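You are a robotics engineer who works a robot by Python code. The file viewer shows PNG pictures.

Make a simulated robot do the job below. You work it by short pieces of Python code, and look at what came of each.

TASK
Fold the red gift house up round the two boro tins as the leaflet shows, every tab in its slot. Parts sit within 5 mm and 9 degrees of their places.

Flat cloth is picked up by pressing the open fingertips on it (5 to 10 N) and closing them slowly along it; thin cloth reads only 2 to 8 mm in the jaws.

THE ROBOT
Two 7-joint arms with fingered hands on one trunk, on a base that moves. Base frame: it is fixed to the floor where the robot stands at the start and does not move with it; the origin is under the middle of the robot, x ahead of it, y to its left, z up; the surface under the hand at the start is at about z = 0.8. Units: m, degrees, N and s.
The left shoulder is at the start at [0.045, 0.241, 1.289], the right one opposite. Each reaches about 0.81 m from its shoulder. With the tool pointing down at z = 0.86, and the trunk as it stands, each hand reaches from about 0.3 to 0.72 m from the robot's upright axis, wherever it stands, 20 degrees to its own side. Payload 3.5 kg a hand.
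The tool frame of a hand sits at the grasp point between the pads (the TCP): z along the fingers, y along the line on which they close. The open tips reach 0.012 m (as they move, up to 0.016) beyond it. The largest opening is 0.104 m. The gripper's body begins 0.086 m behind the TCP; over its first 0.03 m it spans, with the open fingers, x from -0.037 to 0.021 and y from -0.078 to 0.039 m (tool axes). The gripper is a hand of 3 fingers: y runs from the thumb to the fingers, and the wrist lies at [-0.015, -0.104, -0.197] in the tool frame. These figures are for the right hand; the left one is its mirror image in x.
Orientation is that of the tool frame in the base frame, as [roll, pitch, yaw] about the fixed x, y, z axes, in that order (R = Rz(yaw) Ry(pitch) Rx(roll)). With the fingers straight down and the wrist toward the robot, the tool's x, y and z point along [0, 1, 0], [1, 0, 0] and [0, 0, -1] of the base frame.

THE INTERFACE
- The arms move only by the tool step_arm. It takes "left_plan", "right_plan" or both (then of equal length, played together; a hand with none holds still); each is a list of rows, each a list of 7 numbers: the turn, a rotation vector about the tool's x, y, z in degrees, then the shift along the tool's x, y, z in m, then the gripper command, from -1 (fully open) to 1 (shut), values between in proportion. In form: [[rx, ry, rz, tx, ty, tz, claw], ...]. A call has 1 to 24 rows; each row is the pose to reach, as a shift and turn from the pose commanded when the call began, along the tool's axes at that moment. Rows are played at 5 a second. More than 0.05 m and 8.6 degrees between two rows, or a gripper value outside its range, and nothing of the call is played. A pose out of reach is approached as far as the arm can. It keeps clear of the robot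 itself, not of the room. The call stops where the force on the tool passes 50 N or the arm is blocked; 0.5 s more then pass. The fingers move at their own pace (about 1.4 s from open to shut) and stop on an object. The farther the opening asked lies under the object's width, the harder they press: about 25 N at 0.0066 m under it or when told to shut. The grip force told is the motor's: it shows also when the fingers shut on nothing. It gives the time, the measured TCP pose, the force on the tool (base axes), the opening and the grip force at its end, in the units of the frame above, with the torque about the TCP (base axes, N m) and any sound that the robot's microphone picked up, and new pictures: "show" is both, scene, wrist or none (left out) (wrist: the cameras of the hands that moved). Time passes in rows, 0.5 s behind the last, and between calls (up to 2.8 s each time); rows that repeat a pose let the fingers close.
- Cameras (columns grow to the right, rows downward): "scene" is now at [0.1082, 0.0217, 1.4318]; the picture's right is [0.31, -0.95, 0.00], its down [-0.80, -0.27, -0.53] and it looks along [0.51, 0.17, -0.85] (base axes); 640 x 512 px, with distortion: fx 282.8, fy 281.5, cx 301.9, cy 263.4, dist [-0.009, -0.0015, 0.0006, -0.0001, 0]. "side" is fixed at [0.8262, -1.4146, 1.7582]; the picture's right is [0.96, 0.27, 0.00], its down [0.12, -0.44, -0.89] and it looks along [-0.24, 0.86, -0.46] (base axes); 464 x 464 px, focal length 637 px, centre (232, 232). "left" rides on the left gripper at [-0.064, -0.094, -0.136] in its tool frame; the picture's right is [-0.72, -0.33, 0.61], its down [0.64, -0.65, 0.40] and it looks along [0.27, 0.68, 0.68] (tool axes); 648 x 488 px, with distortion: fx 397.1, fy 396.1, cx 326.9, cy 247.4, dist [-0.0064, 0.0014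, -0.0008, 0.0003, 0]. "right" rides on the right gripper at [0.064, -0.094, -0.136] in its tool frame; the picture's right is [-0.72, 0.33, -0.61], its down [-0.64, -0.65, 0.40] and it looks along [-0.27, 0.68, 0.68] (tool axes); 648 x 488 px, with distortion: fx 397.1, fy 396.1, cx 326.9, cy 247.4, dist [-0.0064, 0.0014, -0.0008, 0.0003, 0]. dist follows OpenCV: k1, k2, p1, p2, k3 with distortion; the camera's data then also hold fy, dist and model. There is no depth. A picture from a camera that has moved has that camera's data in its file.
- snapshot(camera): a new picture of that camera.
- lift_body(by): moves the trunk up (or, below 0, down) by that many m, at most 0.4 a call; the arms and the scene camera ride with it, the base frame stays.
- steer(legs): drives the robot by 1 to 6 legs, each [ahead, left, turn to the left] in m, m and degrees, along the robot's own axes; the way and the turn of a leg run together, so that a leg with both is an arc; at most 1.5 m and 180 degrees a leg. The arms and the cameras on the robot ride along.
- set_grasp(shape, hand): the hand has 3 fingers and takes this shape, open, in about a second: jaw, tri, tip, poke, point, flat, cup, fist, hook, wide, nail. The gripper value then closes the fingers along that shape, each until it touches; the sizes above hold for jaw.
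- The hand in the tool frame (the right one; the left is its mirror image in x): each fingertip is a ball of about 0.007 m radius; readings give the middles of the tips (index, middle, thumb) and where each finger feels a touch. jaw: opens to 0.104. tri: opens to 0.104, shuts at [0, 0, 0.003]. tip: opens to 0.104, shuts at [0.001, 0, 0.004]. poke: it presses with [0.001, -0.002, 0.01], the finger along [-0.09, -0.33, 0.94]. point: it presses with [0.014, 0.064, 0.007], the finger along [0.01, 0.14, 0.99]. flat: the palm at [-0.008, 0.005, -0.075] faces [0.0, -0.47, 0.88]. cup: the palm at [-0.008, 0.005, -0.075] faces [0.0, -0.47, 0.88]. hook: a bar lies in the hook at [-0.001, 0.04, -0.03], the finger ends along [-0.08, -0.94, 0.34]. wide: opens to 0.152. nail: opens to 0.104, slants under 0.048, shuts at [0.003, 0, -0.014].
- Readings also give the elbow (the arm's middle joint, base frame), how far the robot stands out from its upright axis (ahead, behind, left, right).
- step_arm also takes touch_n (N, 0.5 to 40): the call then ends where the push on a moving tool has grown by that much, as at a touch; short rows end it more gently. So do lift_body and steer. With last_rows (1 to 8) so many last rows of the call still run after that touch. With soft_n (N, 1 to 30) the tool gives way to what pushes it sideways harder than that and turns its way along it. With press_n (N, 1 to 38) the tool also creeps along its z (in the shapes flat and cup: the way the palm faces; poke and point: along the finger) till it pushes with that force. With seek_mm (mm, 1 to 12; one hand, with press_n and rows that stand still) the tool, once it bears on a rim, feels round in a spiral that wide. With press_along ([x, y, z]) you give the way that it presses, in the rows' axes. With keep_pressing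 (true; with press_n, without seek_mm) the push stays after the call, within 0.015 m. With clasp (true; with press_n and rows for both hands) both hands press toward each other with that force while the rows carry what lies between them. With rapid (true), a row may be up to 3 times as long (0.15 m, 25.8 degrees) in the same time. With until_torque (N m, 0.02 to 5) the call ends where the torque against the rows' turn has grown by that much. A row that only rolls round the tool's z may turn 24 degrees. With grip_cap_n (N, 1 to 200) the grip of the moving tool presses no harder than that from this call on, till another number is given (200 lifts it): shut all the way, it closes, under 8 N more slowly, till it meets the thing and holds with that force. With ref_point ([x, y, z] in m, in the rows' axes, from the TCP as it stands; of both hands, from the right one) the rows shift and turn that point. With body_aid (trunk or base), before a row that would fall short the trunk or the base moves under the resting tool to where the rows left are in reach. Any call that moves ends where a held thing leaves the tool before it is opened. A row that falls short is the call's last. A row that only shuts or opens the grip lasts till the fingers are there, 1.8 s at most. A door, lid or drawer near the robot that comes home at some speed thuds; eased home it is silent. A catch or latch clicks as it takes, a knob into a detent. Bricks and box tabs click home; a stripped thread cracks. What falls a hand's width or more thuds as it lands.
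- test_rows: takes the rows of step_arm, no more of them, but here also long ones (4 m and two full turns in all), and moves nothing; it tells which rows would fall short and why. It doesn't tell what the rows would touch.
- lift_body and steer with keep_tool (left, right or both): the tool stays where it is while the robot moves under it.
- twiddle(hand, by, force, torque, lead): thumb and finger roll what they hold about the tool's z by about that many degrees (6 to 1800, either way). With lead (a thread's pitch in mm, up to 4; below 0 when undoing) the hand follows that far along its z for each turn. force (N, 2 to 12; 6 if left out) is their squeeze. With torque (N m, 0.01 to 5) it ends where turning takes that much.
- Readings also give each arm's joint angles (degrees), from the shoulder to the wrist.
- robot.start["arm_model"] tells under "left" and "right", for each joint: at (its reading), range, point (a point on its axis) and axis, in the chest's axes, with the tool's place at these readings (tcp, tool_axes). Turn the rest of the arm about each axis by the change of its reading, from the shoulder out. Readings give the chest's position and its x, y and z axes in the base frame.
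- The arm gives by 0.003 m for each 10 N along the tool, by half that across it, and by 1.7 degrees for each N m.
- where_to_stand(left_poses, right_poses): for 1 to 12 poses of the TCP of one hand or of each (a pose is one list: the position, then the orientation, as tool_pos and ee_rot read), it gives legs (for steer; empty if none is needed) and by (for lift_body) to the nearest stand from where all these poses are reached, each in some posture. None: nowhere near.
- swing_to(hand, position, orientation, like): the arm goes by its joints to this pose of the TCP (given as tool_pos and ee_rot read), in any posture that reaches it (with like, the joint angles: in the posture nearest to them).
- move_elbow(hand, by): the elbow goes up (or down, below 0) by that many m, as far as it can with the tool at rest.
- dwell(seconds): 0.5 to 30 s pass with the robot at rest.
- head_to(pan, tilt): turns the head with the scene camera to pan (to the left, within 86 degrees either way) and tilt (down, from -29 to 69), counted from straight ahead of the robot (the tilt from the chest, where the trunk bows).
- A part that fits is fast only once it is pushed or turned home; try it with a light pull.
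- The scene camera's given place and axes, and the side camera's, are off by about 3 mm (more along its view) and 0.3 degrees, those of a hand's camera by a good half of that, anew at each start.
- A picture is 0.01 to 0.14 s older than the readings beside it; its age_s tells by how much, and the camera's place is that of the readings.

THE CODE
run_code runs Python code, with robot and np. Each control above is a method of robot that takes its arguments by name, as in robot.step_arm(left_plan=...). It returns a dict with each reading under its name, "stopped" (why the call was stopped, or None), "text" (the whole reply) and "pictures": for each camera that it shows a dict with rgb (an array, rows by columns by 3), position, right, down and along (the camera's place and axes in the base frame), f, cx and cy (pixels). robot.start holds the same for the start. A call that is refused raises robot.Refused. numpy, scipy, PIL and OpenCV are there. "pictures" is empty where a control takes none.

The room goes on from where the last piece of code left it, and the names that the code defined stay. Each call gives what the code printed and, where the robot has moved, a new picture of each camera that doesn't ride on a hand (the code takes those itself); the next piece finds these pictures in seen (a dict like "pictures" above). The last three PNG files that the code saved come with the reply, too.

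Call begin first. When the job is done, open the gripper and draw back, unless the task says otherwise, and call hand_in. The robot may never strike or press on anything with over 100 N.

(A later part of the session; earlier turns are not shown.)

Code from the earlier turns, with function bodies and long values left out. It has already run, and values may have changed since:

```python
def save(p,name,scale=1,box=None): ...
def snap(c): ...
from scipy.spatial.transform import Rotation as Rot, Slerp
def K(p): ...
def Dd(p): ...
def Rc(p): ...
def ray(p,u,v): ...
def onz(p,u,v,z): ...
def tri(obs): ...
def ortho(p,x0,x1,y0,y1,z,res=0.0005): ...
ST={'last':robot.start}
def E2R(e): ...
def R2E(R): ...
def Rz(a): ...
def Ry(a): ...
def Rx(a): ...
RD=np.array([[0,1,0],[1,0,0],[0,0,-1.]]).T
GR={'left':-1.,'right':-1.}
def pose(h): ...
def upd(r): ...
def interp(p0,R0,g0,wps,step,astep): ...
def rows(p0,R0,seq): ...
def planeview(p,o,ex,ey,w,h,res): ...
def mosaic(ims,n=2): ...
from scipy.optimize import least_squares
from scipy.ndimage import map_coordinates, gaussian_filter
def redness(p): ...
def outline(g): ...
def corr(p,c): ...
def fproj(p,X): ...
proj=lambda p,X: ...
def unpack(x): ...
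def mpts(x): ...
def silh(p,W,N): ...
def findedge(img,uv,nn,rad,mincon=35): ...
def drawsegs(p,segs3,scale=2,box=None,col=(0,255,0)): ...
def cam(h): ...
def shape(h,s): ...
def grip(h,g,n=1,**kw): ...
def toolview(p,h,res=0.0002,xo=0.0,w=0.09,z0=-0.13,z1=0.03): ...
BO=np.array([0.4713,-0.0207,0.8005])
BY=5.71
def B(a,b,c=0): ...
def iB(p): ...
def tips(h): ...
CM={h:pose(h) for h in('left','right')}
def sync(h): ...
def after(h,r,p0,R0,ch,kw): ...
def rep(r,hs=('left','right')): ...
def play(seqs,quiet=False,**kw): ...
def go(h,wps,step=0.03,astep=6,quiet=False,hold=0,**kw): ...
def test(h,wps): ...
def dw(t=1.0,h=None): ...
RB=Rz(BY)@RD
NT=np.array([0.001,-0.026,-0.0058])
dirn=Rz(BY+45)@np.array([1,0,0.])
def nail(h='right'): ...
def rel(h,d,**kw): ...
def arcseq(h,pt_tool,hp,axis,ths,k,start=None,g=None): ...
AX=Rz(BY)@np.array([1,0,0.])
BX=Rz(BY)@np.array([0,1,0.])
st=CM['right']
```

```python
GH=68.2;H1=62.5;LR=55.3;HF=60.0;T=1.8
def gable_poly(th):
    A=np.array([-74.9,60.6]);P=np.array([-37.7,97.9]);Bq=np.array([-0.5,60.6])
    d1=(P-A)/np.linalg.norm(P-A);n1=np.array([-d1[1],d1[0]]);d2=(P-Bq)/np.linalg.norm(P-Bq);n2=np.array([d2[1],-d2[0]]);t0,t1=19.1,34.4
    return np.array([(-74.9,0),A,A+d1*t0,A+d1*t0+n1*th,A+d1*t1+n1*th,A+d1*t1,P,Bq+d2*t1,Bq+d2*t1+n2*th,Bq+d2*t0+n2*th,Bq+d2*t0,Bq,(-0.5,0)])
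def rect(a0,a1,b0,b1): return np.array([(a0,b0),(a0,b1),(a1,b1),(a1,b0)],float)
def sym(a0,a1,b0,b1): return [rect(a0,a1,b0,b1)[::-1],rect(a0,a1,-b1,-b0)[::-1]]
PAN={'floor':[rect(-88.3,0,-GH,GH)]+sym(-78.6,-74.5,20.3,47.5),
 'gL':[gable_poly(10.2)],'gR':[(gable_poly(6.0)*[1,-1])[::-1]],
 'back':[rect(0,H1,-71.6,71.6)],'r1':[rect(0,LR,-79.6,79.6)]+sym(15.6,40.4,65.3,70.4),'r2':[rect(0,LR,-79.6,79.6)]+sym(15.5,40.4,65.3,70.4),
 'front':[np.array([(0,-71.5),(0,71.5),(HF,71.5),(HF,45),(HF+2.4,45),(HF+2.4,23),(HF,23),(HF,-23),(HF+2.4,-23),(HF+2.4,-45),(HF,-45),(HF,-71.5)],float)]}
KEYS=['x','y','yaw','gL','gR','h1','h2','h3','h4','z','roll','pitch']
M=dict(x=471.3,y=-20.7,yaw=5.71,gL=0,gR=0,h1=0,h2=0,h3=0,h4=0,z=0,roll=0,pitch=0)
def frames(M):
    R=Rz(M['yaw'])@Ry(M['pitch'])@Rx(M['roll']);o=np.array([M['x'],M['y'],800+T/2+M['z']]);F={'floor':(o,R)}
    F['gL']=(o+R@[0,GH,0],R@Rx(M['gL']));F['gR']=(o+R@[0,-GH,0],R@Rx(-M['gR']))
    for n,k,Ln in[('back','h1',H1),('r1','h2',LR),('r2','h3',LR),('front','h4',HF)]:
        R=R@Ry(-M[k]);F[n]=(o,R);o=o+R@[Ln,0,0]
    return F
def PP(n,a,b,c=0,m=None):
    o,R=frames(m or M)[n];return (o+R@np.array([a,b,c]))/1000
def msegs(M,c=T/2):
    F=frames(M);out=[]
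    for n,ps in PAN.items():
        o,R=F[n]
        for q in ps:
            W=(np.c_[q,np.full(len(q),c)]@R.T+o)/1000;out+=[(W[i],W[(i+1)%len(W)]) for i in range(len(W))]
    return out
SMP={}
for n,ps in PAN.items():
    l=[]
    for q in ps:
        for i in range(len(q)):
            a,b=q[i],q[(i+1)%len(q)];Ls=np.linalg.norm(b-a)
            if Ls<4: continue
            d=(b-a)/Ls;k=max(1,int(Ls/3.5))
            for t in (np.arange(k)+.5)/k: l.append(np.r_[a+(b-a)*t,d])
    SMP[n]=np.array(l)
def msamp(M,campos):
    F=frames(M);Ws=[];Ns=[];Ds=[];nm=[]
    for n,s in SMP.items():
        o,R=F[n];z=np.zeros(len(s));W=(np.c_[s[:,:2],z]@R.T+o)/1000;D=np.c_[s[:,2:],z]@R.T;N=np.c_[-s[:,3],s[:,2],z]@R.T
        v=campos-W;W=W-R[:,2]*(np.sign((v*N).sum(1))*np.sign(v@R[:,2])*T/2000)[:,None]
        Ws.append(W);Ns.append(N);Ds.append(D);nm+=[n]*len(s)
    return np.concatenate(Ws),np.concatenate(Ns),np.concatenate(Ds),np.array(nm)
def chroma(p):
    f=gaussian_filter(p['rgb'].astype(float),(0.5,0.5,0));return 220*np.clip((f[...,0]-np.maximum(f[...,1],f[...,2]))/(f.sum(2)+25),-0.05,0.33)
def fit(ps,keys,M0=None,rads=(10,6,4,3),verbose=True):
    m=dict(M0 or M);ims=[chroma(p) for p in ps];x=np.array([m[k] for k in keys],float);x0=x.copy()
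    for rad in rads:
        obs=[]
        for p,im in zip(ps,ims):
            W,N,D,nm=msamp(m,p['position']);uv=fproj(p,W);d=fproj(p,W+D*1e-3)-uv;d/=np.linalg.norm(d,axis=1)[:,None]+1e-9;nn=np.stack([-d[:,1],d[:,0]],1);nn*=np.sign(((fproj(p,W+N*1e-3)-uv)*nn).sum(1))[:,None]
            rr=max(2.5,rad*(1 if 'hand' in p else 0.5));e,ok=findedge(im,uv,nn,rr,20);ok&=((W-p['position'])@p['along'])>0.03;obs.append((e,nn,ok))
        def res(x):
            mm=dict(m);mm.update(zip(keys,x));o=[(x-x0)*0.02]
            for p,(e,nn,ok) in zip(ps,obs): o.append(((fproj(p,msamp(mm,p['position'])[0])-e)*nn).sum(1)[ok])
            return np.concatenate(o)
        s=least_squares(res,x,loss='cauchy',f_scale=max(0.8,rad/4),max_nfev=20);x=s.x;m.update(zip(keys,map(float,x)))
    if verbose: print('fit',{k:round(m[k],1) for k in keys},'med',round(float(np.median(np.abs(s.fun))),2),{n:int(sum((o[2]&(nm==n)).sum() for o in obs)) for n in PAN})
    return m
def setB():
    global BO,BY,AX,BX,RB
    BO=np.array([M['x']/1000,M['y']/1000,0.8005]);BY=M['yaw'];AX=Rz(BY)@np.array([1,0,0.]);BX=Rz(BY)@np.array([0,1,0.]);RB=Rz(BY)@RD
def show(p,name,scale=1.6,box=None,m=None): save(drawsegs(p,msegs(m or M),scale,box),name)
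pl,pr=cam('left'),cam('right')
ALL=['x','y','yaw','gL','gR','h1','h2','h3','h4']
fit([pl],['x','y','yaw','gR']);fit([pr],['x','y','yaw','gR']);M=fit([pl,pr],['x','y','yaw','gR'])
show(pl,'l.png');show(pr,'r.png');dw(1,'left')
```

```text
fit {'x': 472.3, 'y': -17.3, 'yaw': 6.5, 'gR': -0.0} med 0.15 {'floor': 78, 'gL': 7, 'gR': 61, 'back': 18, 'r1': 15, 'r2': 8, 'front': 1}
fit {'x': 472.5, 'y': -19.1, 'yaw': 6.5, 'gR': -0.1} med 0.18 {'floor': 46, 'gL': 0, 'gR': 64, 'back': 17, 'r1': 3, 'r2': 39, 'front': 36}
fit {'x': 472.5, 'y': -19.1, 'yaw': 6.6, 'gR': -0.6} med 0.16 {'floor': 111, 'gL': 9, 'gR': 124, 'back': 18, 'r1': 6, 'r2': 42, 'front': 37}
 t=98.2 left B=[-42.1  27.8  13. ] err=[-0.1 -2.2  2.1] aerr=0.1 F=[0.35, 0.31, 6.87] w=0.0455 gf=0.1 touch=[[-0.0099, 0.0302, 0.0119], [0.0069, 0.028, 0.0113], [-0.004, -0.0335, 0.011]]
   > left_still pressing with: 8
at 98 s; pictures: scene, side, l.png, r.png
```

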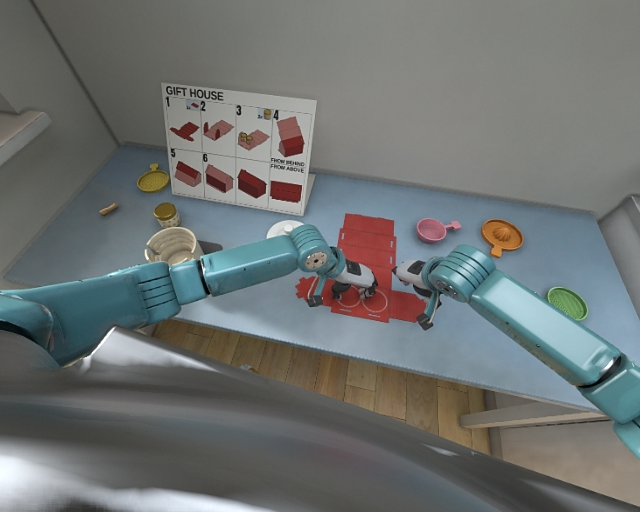

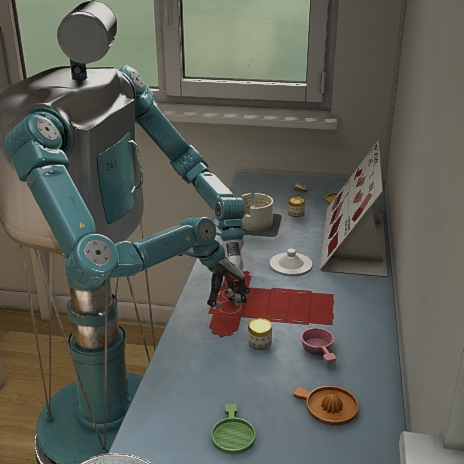

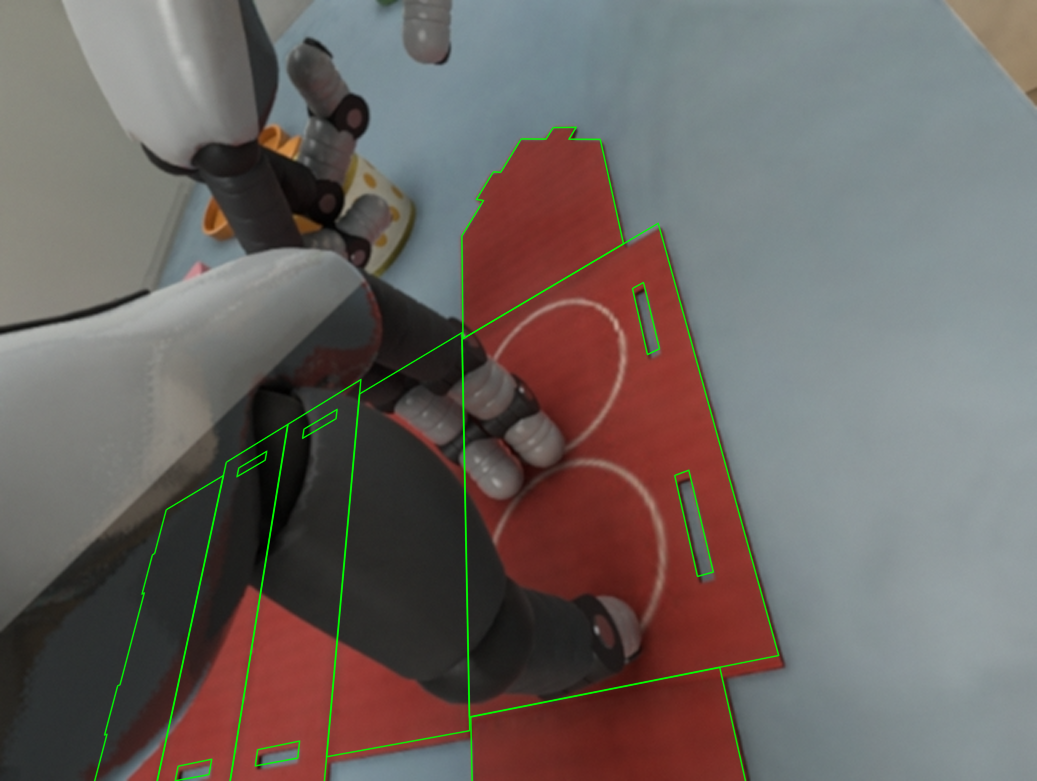

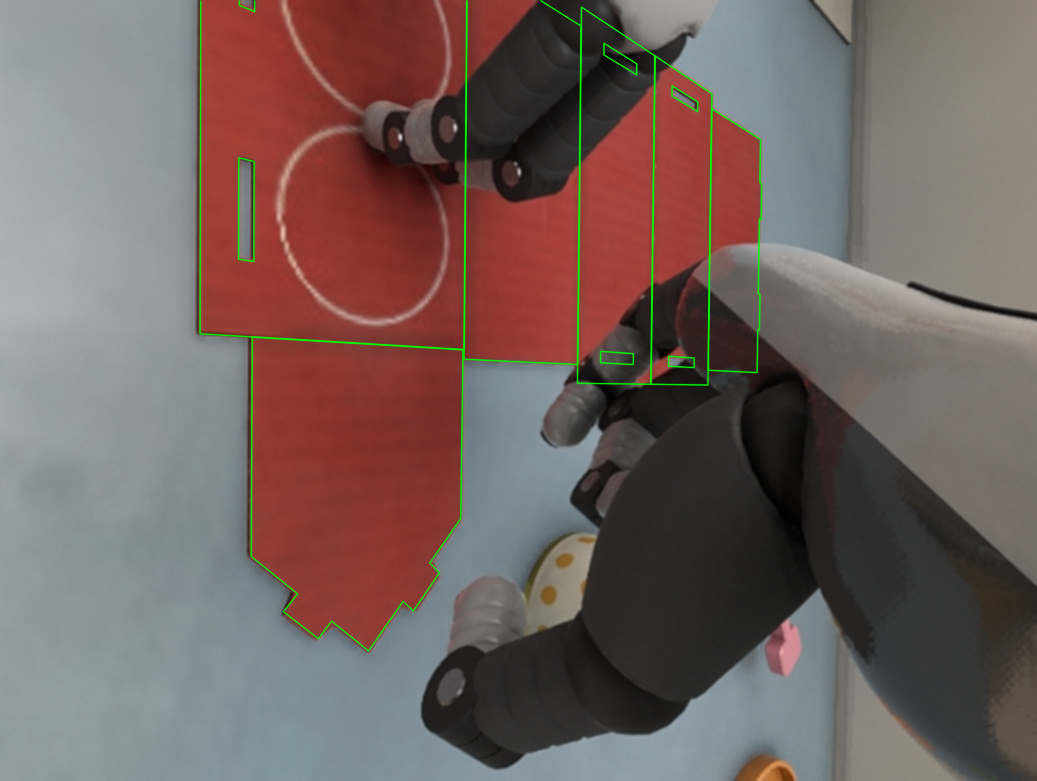

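```python
M.update(x=472.4,y=-18.4,yaw=6.5,gR=0);setB()
r=go('left',[(None,None)],hold=5,press_n=14,keep_pressing=True)
Rp=Rx(0)@RB
Rp=Rot.from_rotvec(-AX*np.radians(2)).as_matrix()@RB
NP=np.array([0.002,0,-0.0058])
go('right',[(B(-38,-170,45),Rp)],step=0.015)
grip('right',0.52)
go('right',[(B(-37.7,-161.5,5)-Rp@NP,Rp)],step=0.01,hold=2)
def fine(h,pt_tool,target,axes=(1,1,1),n=2,tol=0.0006):
    for i in range(n):
        p,R=pose(h);e=(target-(p+R@pt_tool))*np.array(axes)
        if np.linalg.norm(e)<tol: break
        go(h,[(CM[h][0]+e*0.8,None)],hold=1,quiet=True)
    p,R=pose(h);print('fine err',np.round(Rz(-BY)@(p+R@pt_tool-target)*1000,1))
fine('right',NP,B(-37.7,-161.5,4))
print(iB(tips('right')[0]),iB(tips('right')[2]))
pl,pr=cam('left'),cam('right');M=fit([pl,pr],['x','y','yaw'])
show(pl,'l.png',4,(250,0,450,150));show(pr,'r.png',4,(170,200,420,440))
```

```text
t=100.0 left B=[-42.3  26.   12. ] err=[ 0.6 -2.5  4.2] aerr=0.1 F=[-1.07, 0.69, 13.29] w=0.0466 gf=0.7 touch=[[-0.0092, 0.0321, 0.0125], [0.0076, 0.0277, 0.0118], [-0.0035, -0.0343, 0.0114]]
   > left_still pressing with: 14
 t=102.3 right B=[ -38.2 -168.3   44.8] err=[-0.2  1.7 -0.2] aerr=0.5 F=[-0.1, -0.3, 0.2] w=0.0466 gf=0.0 touch=None
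   > left_still pressing with: 14
right g 0.52 [[0.0021, 0.0197, -0.0128], [-0.0086, -0.0029, -0.0468], [0.0018, -0.0203, -0.0146]] 0.0241 0.0 None
 t=105.5 right B=[ -38.3 -162.6   -2.1] err=[-0.6  1.1 -1.4] aerr=0.5 F=[0.0, -0.01, -0.34] w=0.0246 gf=0.1 touch=None
   > left_still pressing with: 14
fine err [0.3 0.6 0.6]
[ -17.8487 -159.9559   12.6862] [ -57.641  -160.8313   13.522 ]
fit {'x': 472.5, 'y': -19.3, 'yaw': 6.6} med 0.16 {'floor': 70, 'gL': 7, 'gR': 125, 'back': 18, 'r1': 34, 'r2': 33, 'front': 16}
at 107 s; pictures: scene, side, l.png, r.png
```

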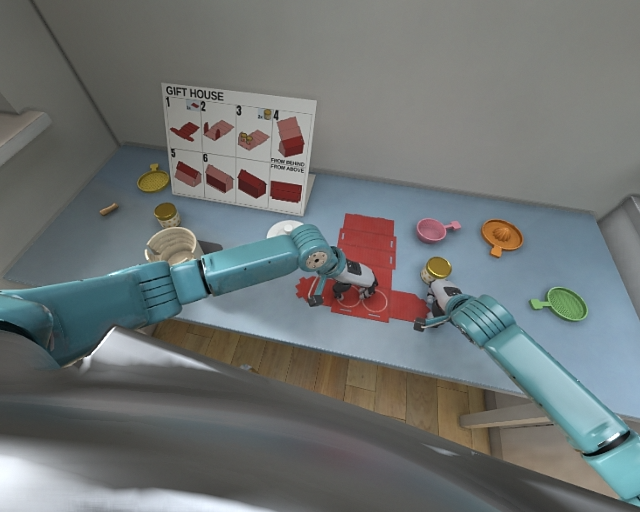

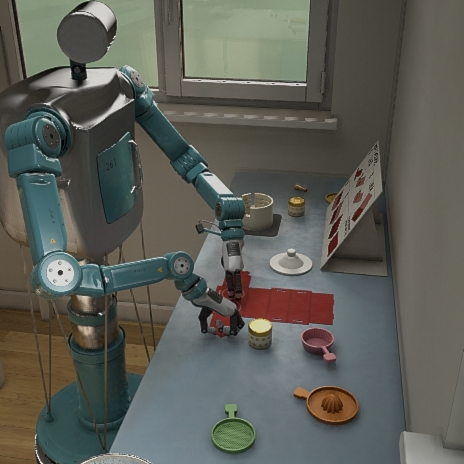

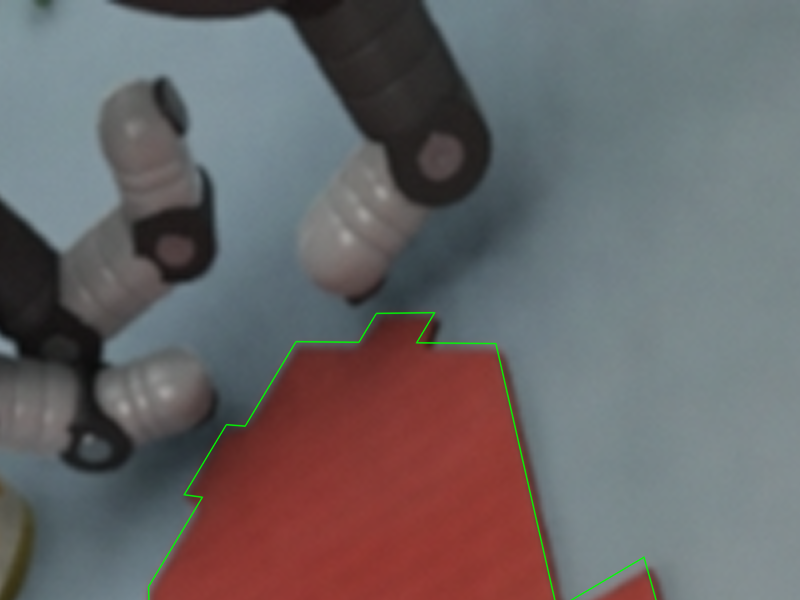

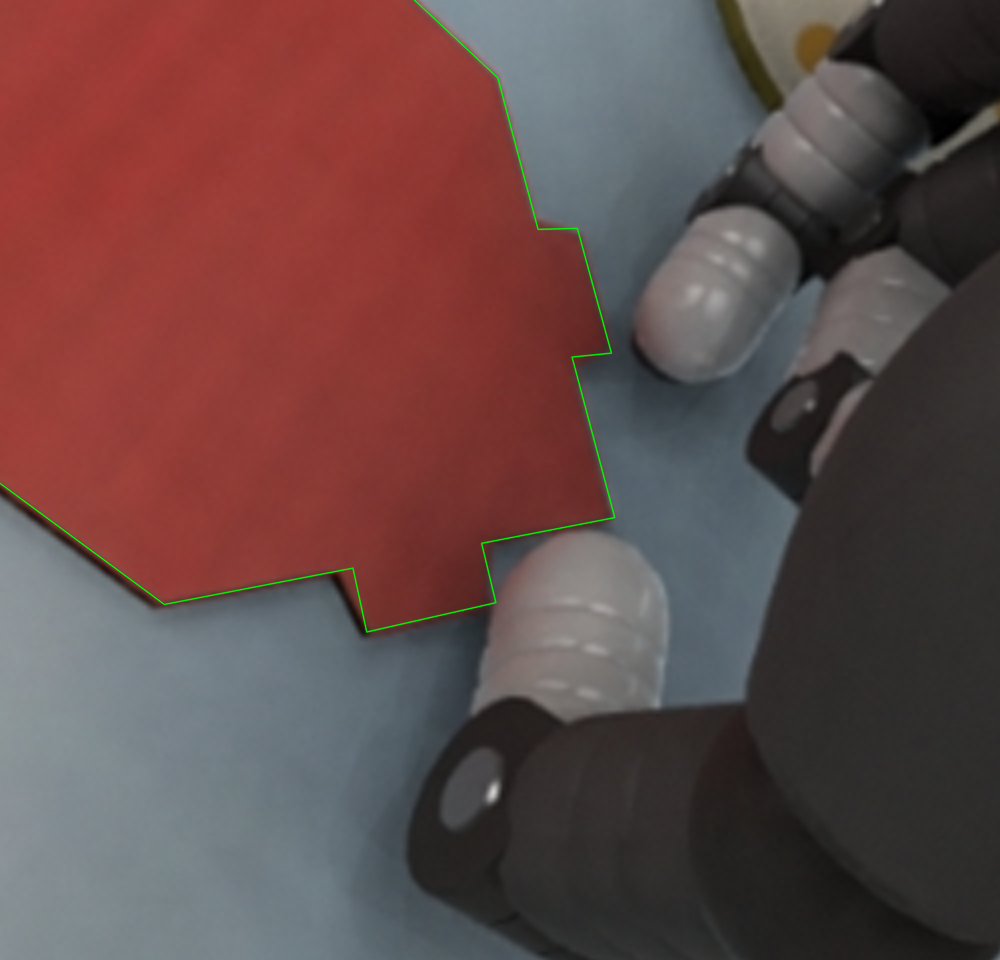

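```python
rel('right',[0,0,-0.003],step=0.001,hold=1)
go('right',[(None,None)],hold=6,press_n=3)
r=go('right',[(None,None,1.0)],hold=10,press_n=3,grip_cap_n=4);print(r['right_fingertips'])
pl,pr=cam('left'),cam('right');M=fit([pl,pr],['x','y','yaw','gR'])
save(pl,'l.png',4,(250,0,450,150));save(pr,'r.png',4,(170,200,420,440))
```

```text
t=107.6 right B=[ -38.4 -163.1   -3.7] err=[-0.8  2.1  0.4] aerr=0.5 F=[-0.8, 0.5, -0.1] w=0.0246 gf=0.1 touch=None
   > left_still pressing with: 14
 t=109.2 right B=[ -38.1 -163.5   -7.9] err=[-0.5  1.8  0.8] aerr=0.4 F=[-0.07, -0.39, 1.82] w=0.0262 gf=0.1 touch=[[0.0059, 0.0182, -0.0086], None, [0.0074, -0.0169, -0.0087]]
   > left_still pressing with: 14
 t=111.8 right B=[ -38.1 -164.4   -7.4] err=[-0.5  0.9  0.9] aerr=0.5 F=[0.17, -1.07, 2.5] w=0.0132 gf=4.2 touch=[[0.0066, 0.0099, -0.0082], None, [0.0071, -0.0063, -0.0083]]
   > left_still pressing with: 14
[[0.0028, 0.0136, -0.0138], [-0.0092, -0.0046, -0.0536], [0.0013, -0.0114, -0.0164]]
fit {'x': 472.1, 'y': -19.1, 'yaw': 6.6, 'gR': -1.0} med 0.25 {'floor': 69, 'gL': 7, 'gR': 75, 'back': 28, 'r1': 46, 'r2': 39, 'front': 8}
at 112 s; pictures: scene, side, l.png, r.png
```

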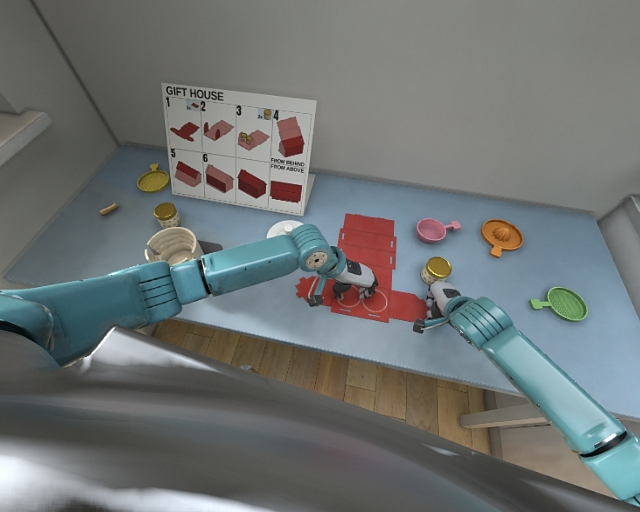

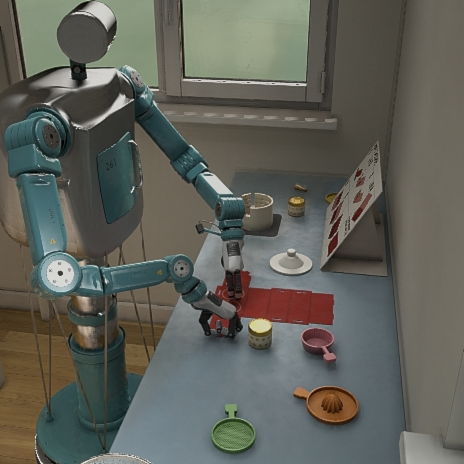

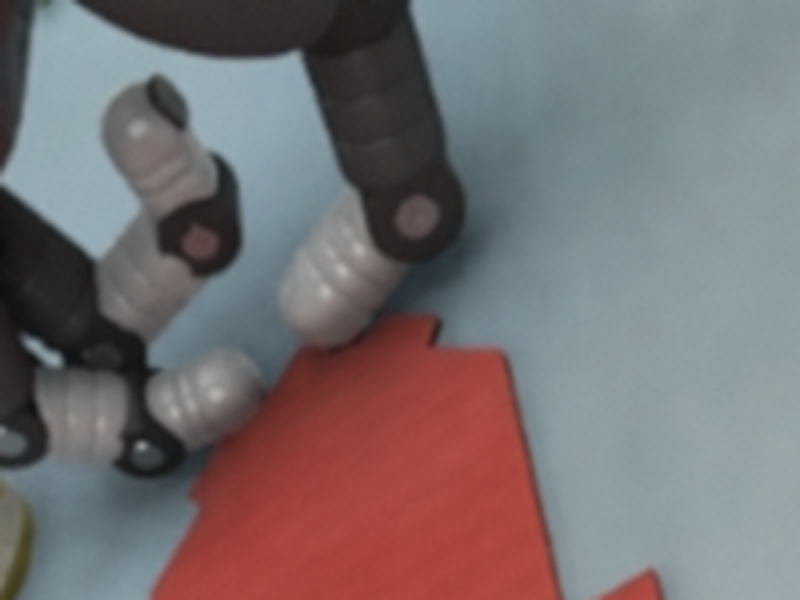

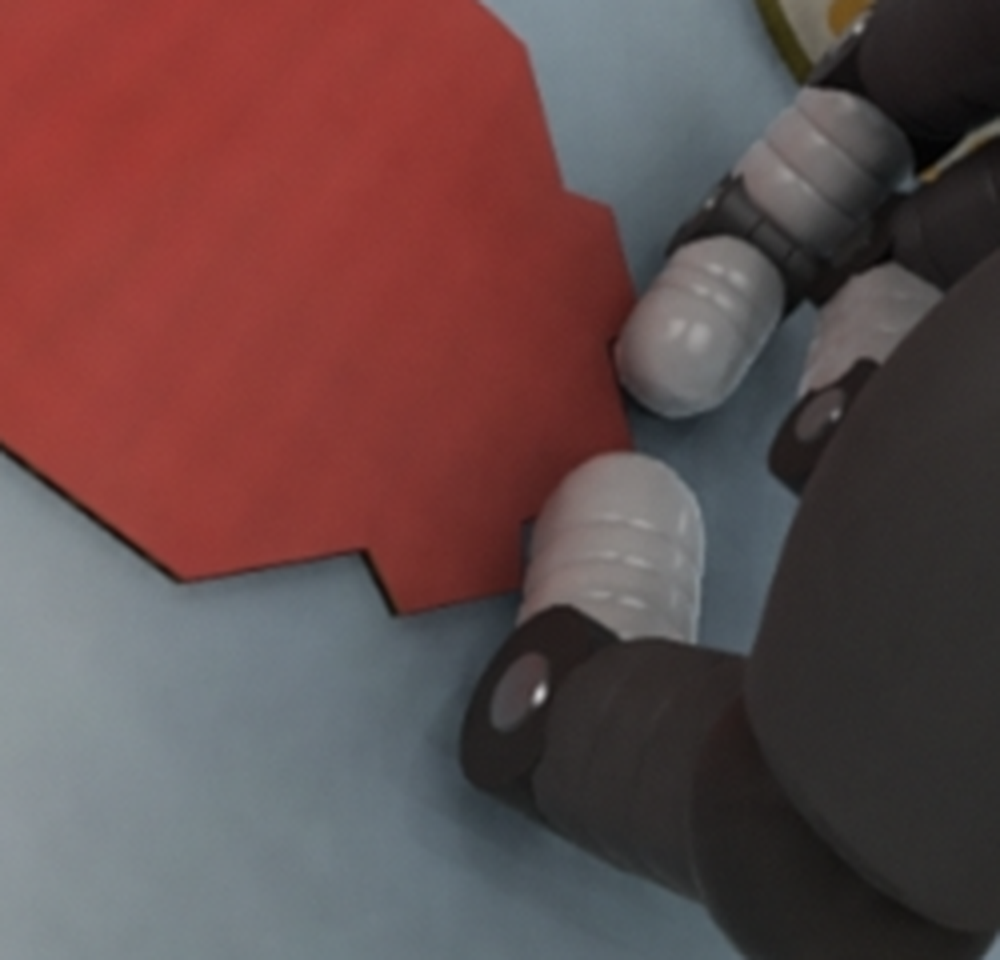

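```python
st=(CM['right'][0]+[0,0,0.001],CM['right'][1])
def chk(keys=('x','y','yaw','gR'),**guess):
    global M,pl,pr
    pl,pr=cam('left'),cam('right');m=dict(M);m.update(guess);M=fit([pl,pr],list(keys),m)
play({'right':arcseq('right',NP,B(-38,-68.2,0.5),-AX,list(range(0,13,2))+[12,12],1,st)});chk(gR=11)
save(pr,'a.png',3,(130,150,420,440))
if ST['last']['right_gripper_width']>0.006 and M['gR']>6:
    play({'right':arcseq('right',NP,B(-38,-68.2,0.5),-AX,list(range(14,25,2))+[24,24],1,st)});chk(gR=23)
show(pl,'l.png');show(pr,'r.png')
```

```text
STOP: stopped in row 4 (right hand): the held thing left the tool; the commanded pose is now the measured one
 t=113.0 right B=[ -39.1 -166.1   -2.7] err=[-1.5 -0.6 -0.5] aerr=0.3 F=[1.8, -2.0, 0.5] w=0.0127 gf=4.3 touch=[[0.0069, 0.0083, -0.0086], None, None]
   > left_still pressing with: 14
fit {'x': 471.7, 'y': -18.6, 'yaw': 6.2, 'gR': 1.8} med 0.22 {'floor': 72, 'gL': 7, 'gR': 118, 'back': 35, 'r1': 45, 'r2': 39, 'front': 8}
at 113 s; pictures: scene, side, a.png, l.png, r.png
```

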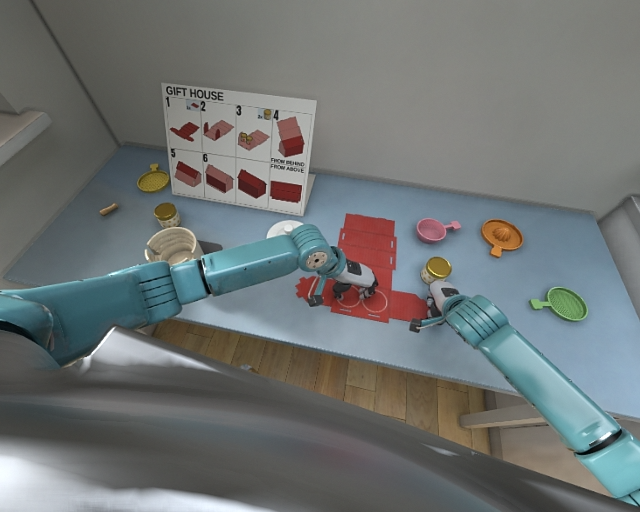

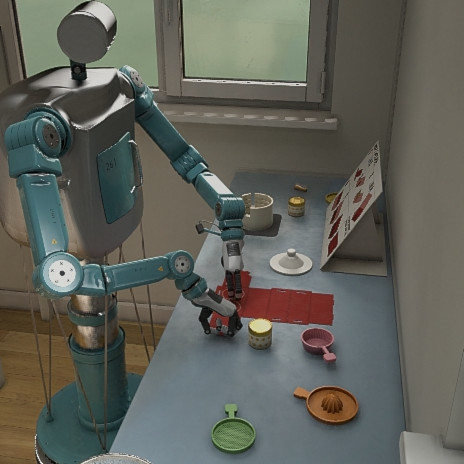

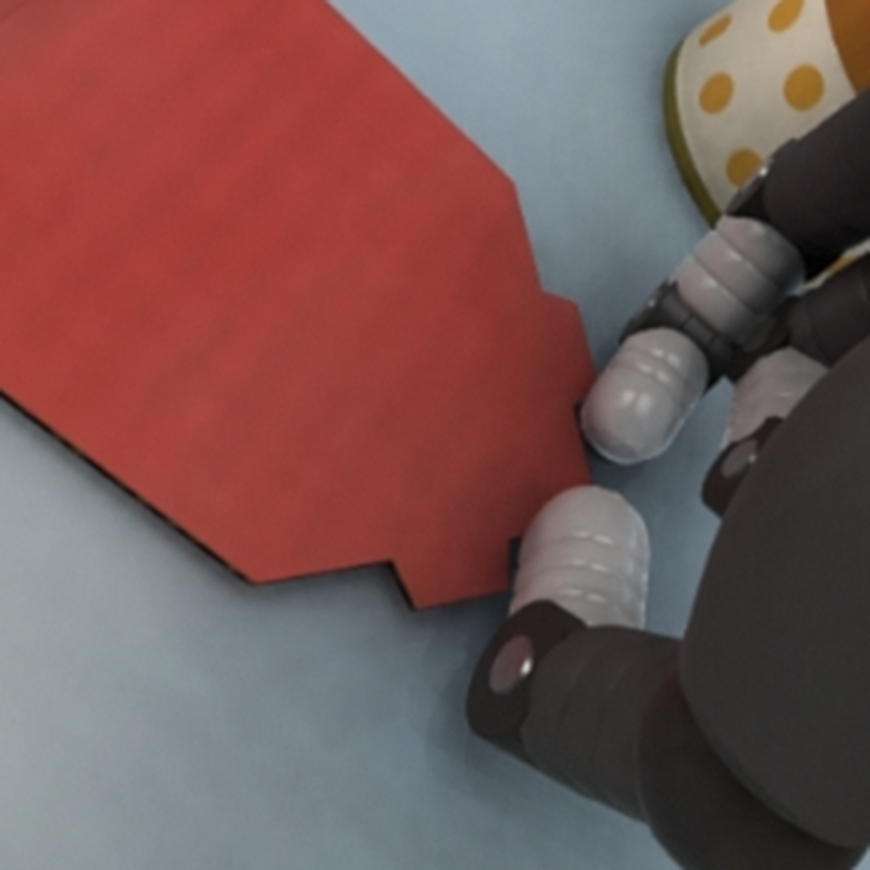

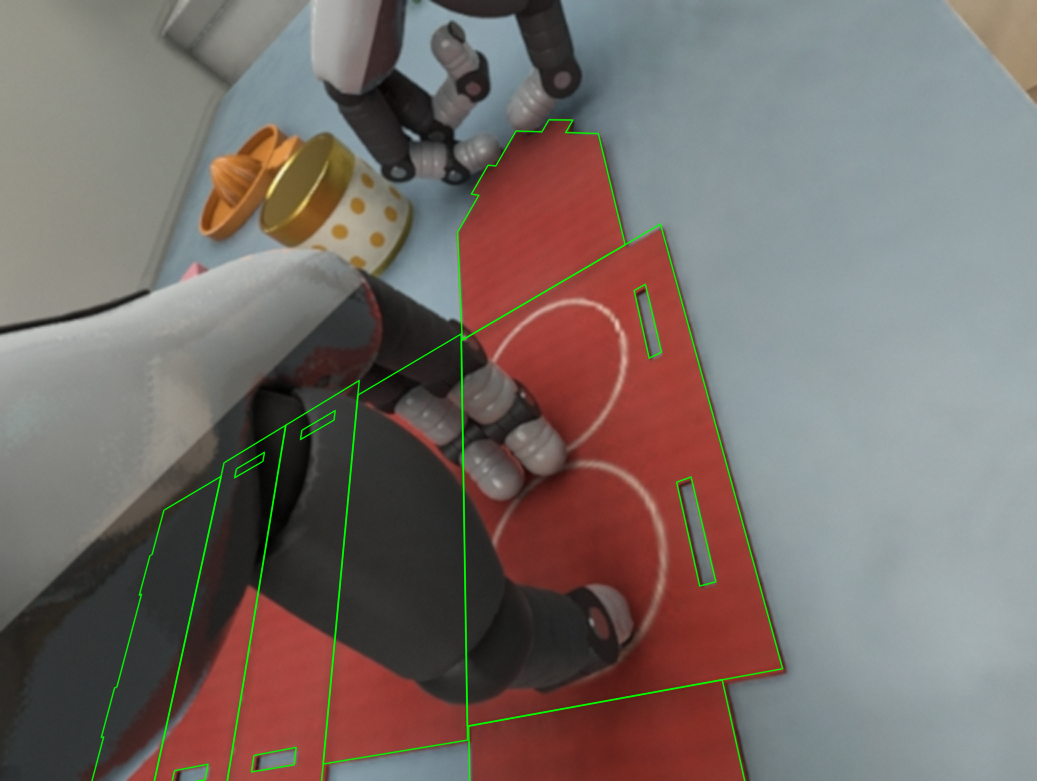

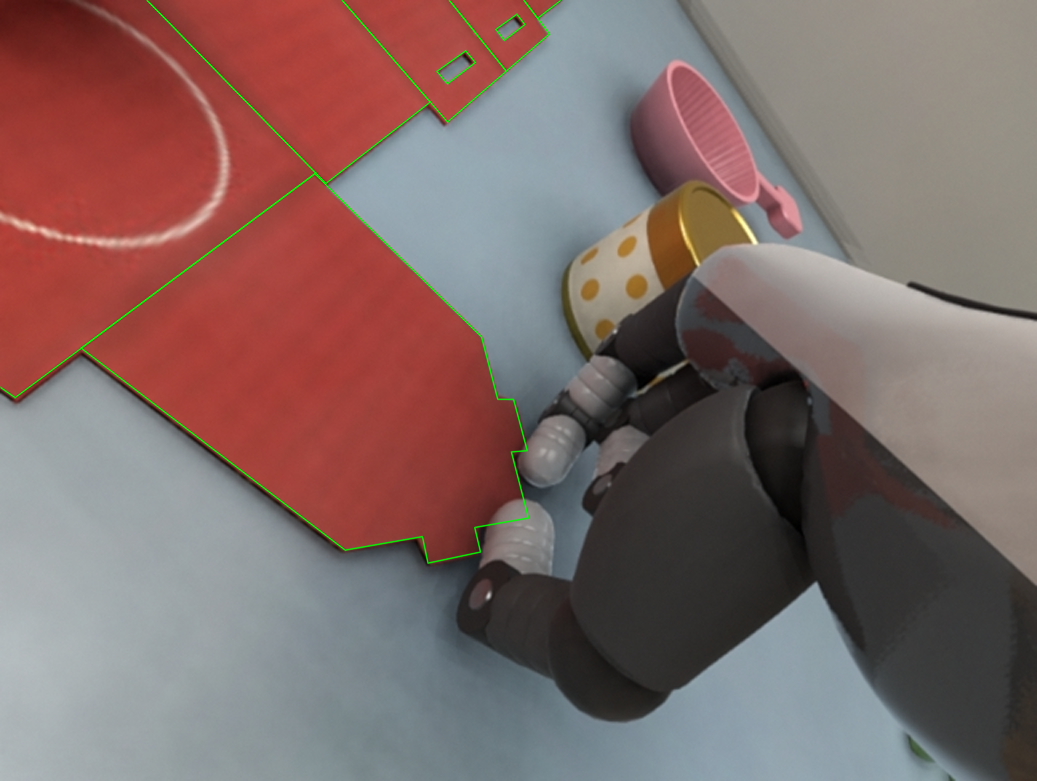

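```python
sync('right')
rel('right',AX*0.001+BX*0.0007,hold=3);print(ST['last']['right_fingertips'])
st=CM['right']
play({'right':arcseq('right',NP,B(-38,-68.2,0.5),-AX,list(range(1,11))+[10,10],1,st)});chk(gR=11)
save(pl,'l.png',4,(250,0,450,150));save(pr,'r.png',3,(130,150,420,440))
```

```text
STOP: stopped in row 3 (right hand): the held thing left the tool; the commanded pose is now the measured one
 t=114.1 right B=[ -39.8 -165.7   -3.5] err=[-0.7  0.5 -0.8] aerr=0.0 F=[0.38, -0.15, 0.09] w=0.0116 gf=2.6 touch=[[0.0072, 0.0084, -0.0085], None, None]
   > left_still pressing with: 14
[[0.0028, 0.0122, -0.014], [-0.0095, -0.0027, -0.0534], [0.0014, -0.0103, -0.0162]]
 t=116.8 right B=[ -39.  -164.4   15.2] err=[0.1 0.8 0.8] aerr=0.2 F=[1.58, -2.42, 0.24] w=0.0102 gf=4.1 touch=[[0.0064, 0.0083, -0.0075], None, None]
   > left_still pressing with: 14
fit {'x': 471.9, 'y': -20.5, 'yaw': 6.3, 'gR': 12.4} med 0.29 {'floor': 66, 'gL': 7, 'gR': 98, 'back': 17, 'r1': 34, 'r2': 33, 'front': 10}
at 117 s; pictures: scene, side, l.png, r.png
```

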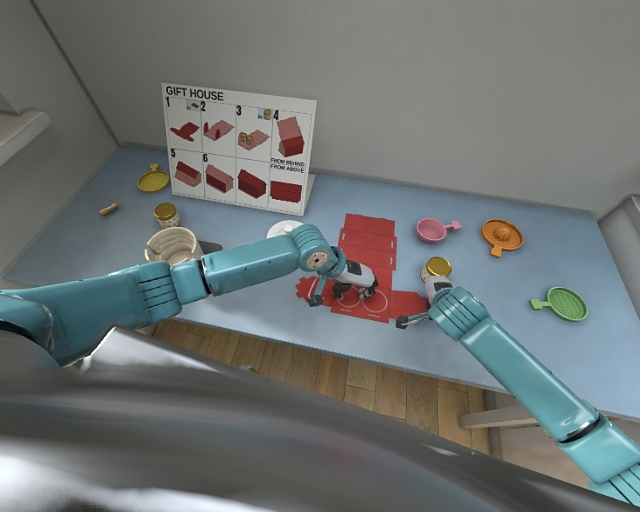

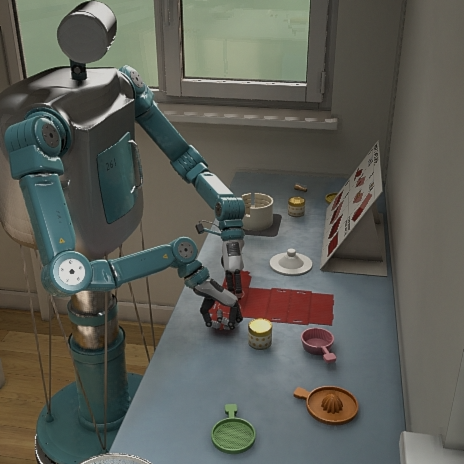

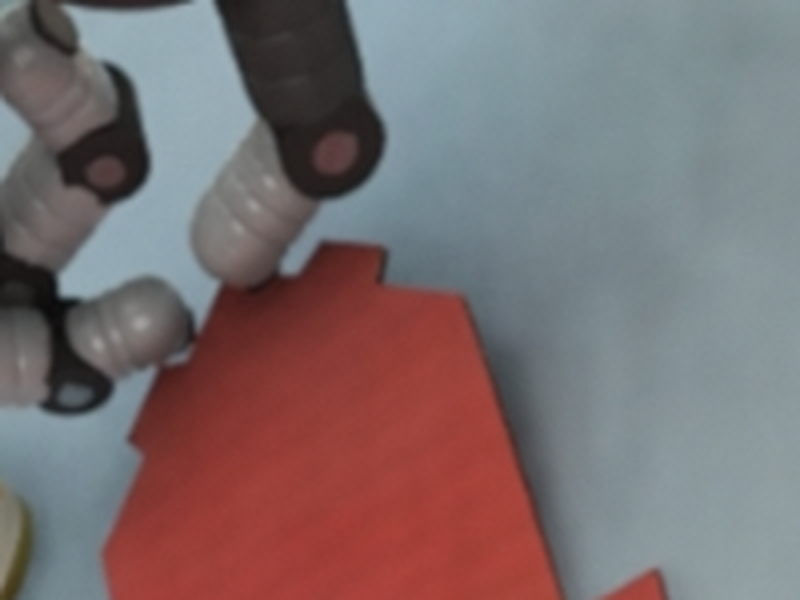

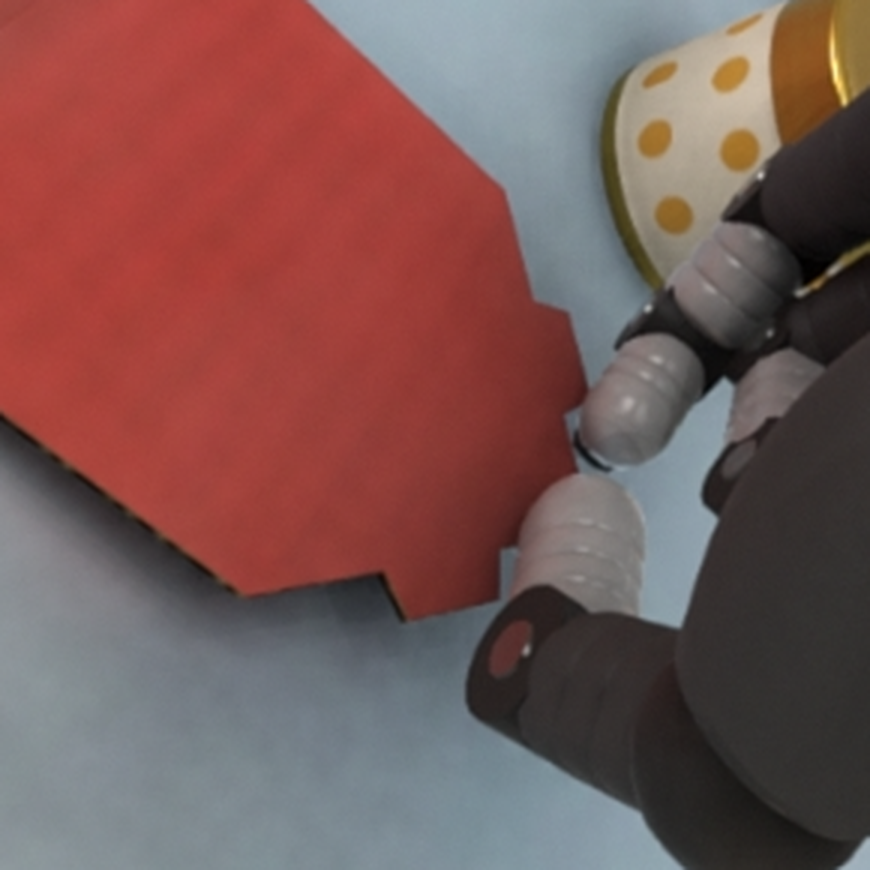

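```python
st=CM['right'];ths=[0,1,3,6,9,12,15,18,21,24,27,30,33,36,36,36];seq=[]
for i,t in enumerate(ths):
    s0=(st[0]+AX*0.0012*min(1,(i+1)/3)+BX*0.002*min(1,(i+1)/12),st[1])
    seq+=arcseq('right',NP,B(-38,-68.2,0.5),-AX,[t],0.85,s0)
play({'right':seq});chk(gR=46)
show(pl,'l.png');show(pr,'r.png')
```

```text
t=123.2 right B=[ -37.7 -134.7   66.3] err=[ 0.2  2.  -0.7] aerr=0.3 F=[-0.06, 0.02, 0.22] w=0.0 gf=3.8 touch=None
   > left_still pressing with: 14
fit {'x': 472.0, 'y': -21.2, 'yaw': 6.2, 'gR': 1.2} med 0.23 {'floor': 65, 'gL': 7, 'gR': 66, 'back': 17, 'r1': 33, 'r2': 28, 'front': 1}
at 123 s; pictures: scene, side, l.png, r.png
```

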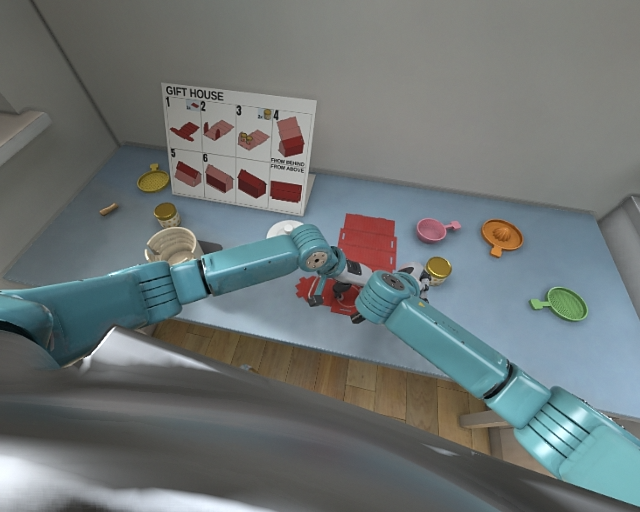

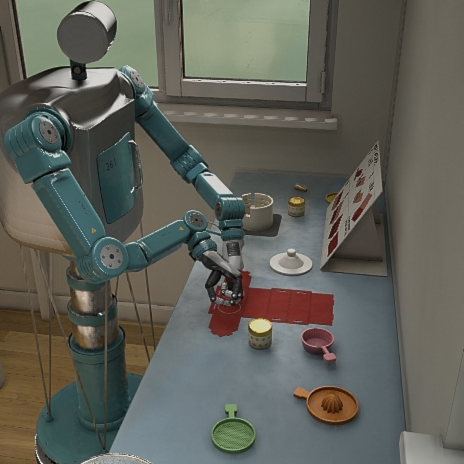

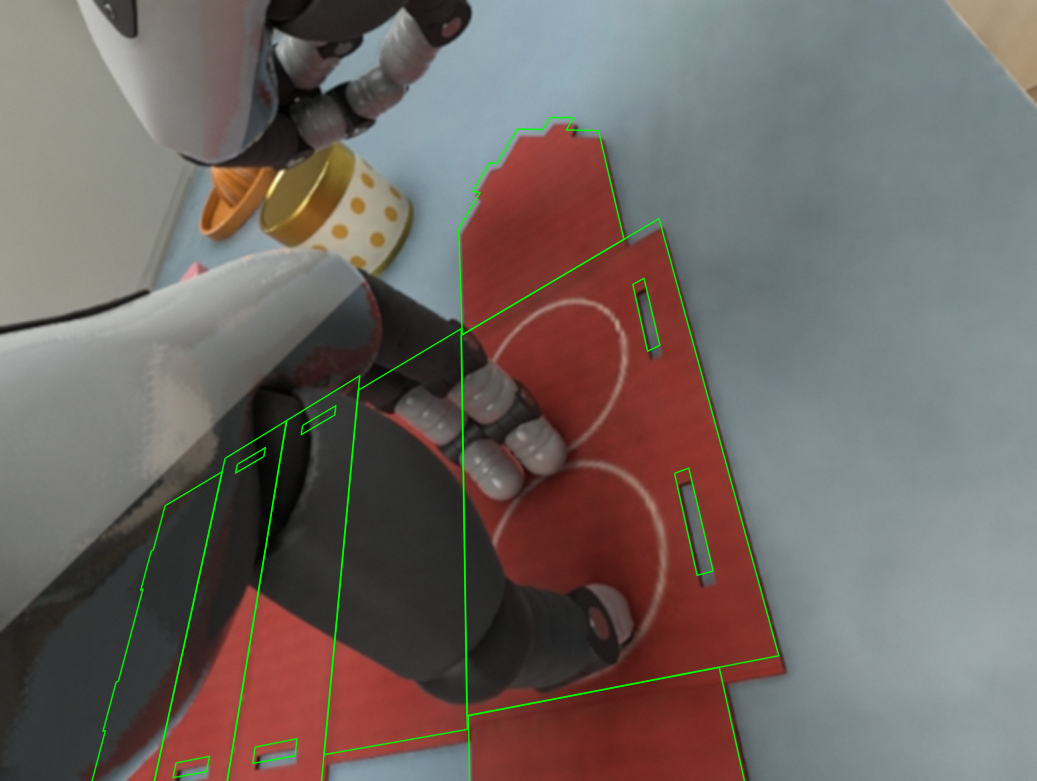

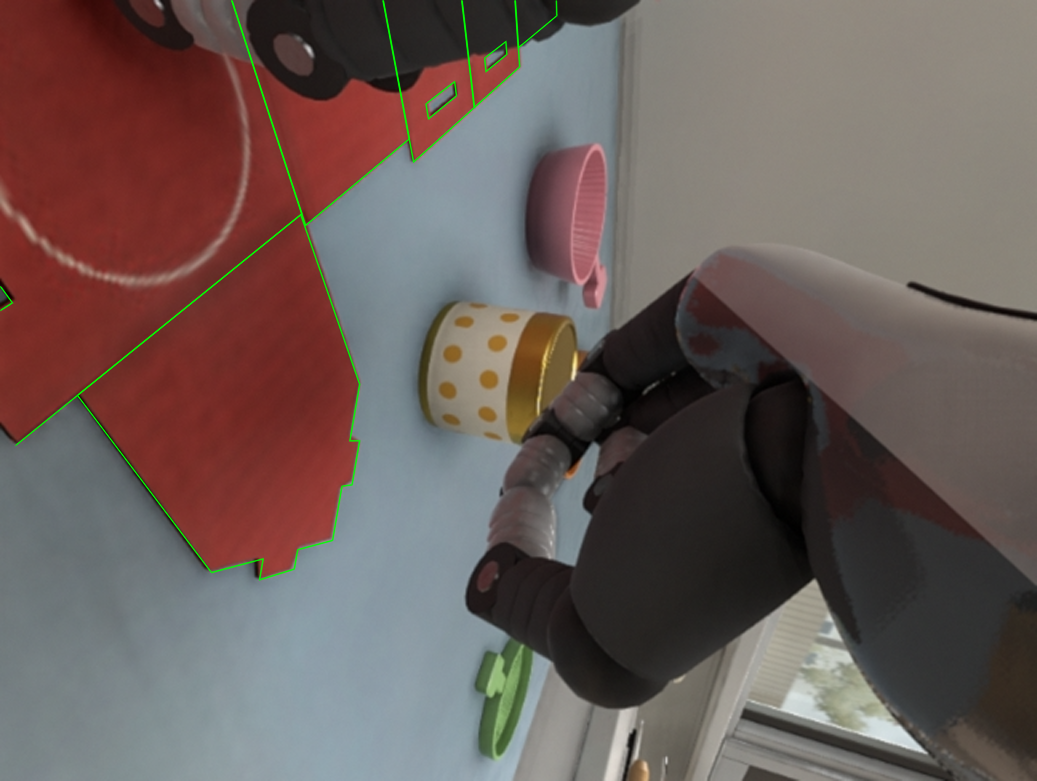

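```python
M.update(x=472,y=-19,yaw=6.2,gR=0);setB()
Rn=Rz(BY+90)@Ry(-4)@RD
go('right',[(B(-38,-170,70),RB)],step=0.02)
grip('right',0.1,grip_cap_n=200)
go('right',[(B(-37.7,-174,40)-Rn@NT,Rn),(B(-37.7,-174,5)-Rn@NT,Rn)],step=0.012,hold=2)
print(ST['last']['right_fingertips'],ST['last']['right_joint angles'])
pr=cam('right');M=fit([pr],['x','y','yaw']);setB()
fine('right',NT,B(-37.7,-173,3))
pl,pr=cam('left'),cam('right');fit([pl],['x','y','yaw']);M=fit([pr],['x','y','yaw']);setB();print(nail())
save(pl,'l.png',4,(250,0,450,150));show(pr,'r.png')
```

```text
t=125.2 right B=[ -37.5 -170.2   68.8] err=[ 0.5 -0.2 -1.2] aerr=0.3 F=[0.8, 0.1, 0.3] w=0.0 gf=3.4 touch=None
   > left_still pressing with: 14
right g 0.1 [[0.0013, 0.031, -0.0142], [-0.0094, -0.0039, -0.0473], [0.0006, -0.0304, -0.0142]] 0.0474 0.1 None
 t=130.6 right B=[ -34.  -147.4   -0.9] err=[ 2.7  0.3 -1.9] aerr=0.1 F=[0.05, -0.33, -0.36] w=0.0472 gf=0.1 touch=None
   > left_still pressing with: 14
[[0.0013, 0.031, -0.0142], [-0.0094, -0.0039, -0.0473], [0.0013, -0.0306, -0.0143]] [44.8, 29.8, -58.1, 59.6, 96.2, -64.9, -89.2]
fit {'x': 470.5, 'y': -19.1, 'yaw': 6.2} med 0.23 {'floor': 73, 'gL': 40, 'gR': 47, 'back': 2, 'r1': 5, 'r2': 1, 'front': 0}
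fine err [0.7 0.1 0.1]
fit {'x': 471.7, 'y': -18.3, 'yaw': 6.1} med 0.21 {'floor': 75, 'gL': 7, 'gR': 56, 'back': 17, 'r1': 14, 'r2': 8, 'front': 1}
fit {'x': 472.3, 'y': -19.1, 'yaw': 6.2} med 0.26 {'floor': 77, 'gL': 38, 'gR': 41, 'back': 2, 'r1': 4, 'r2': 0, 'front': 0}
[ -38.9 -172.6    3.1]
at 132 s; pictures: scene, side, l.png, r.png
```

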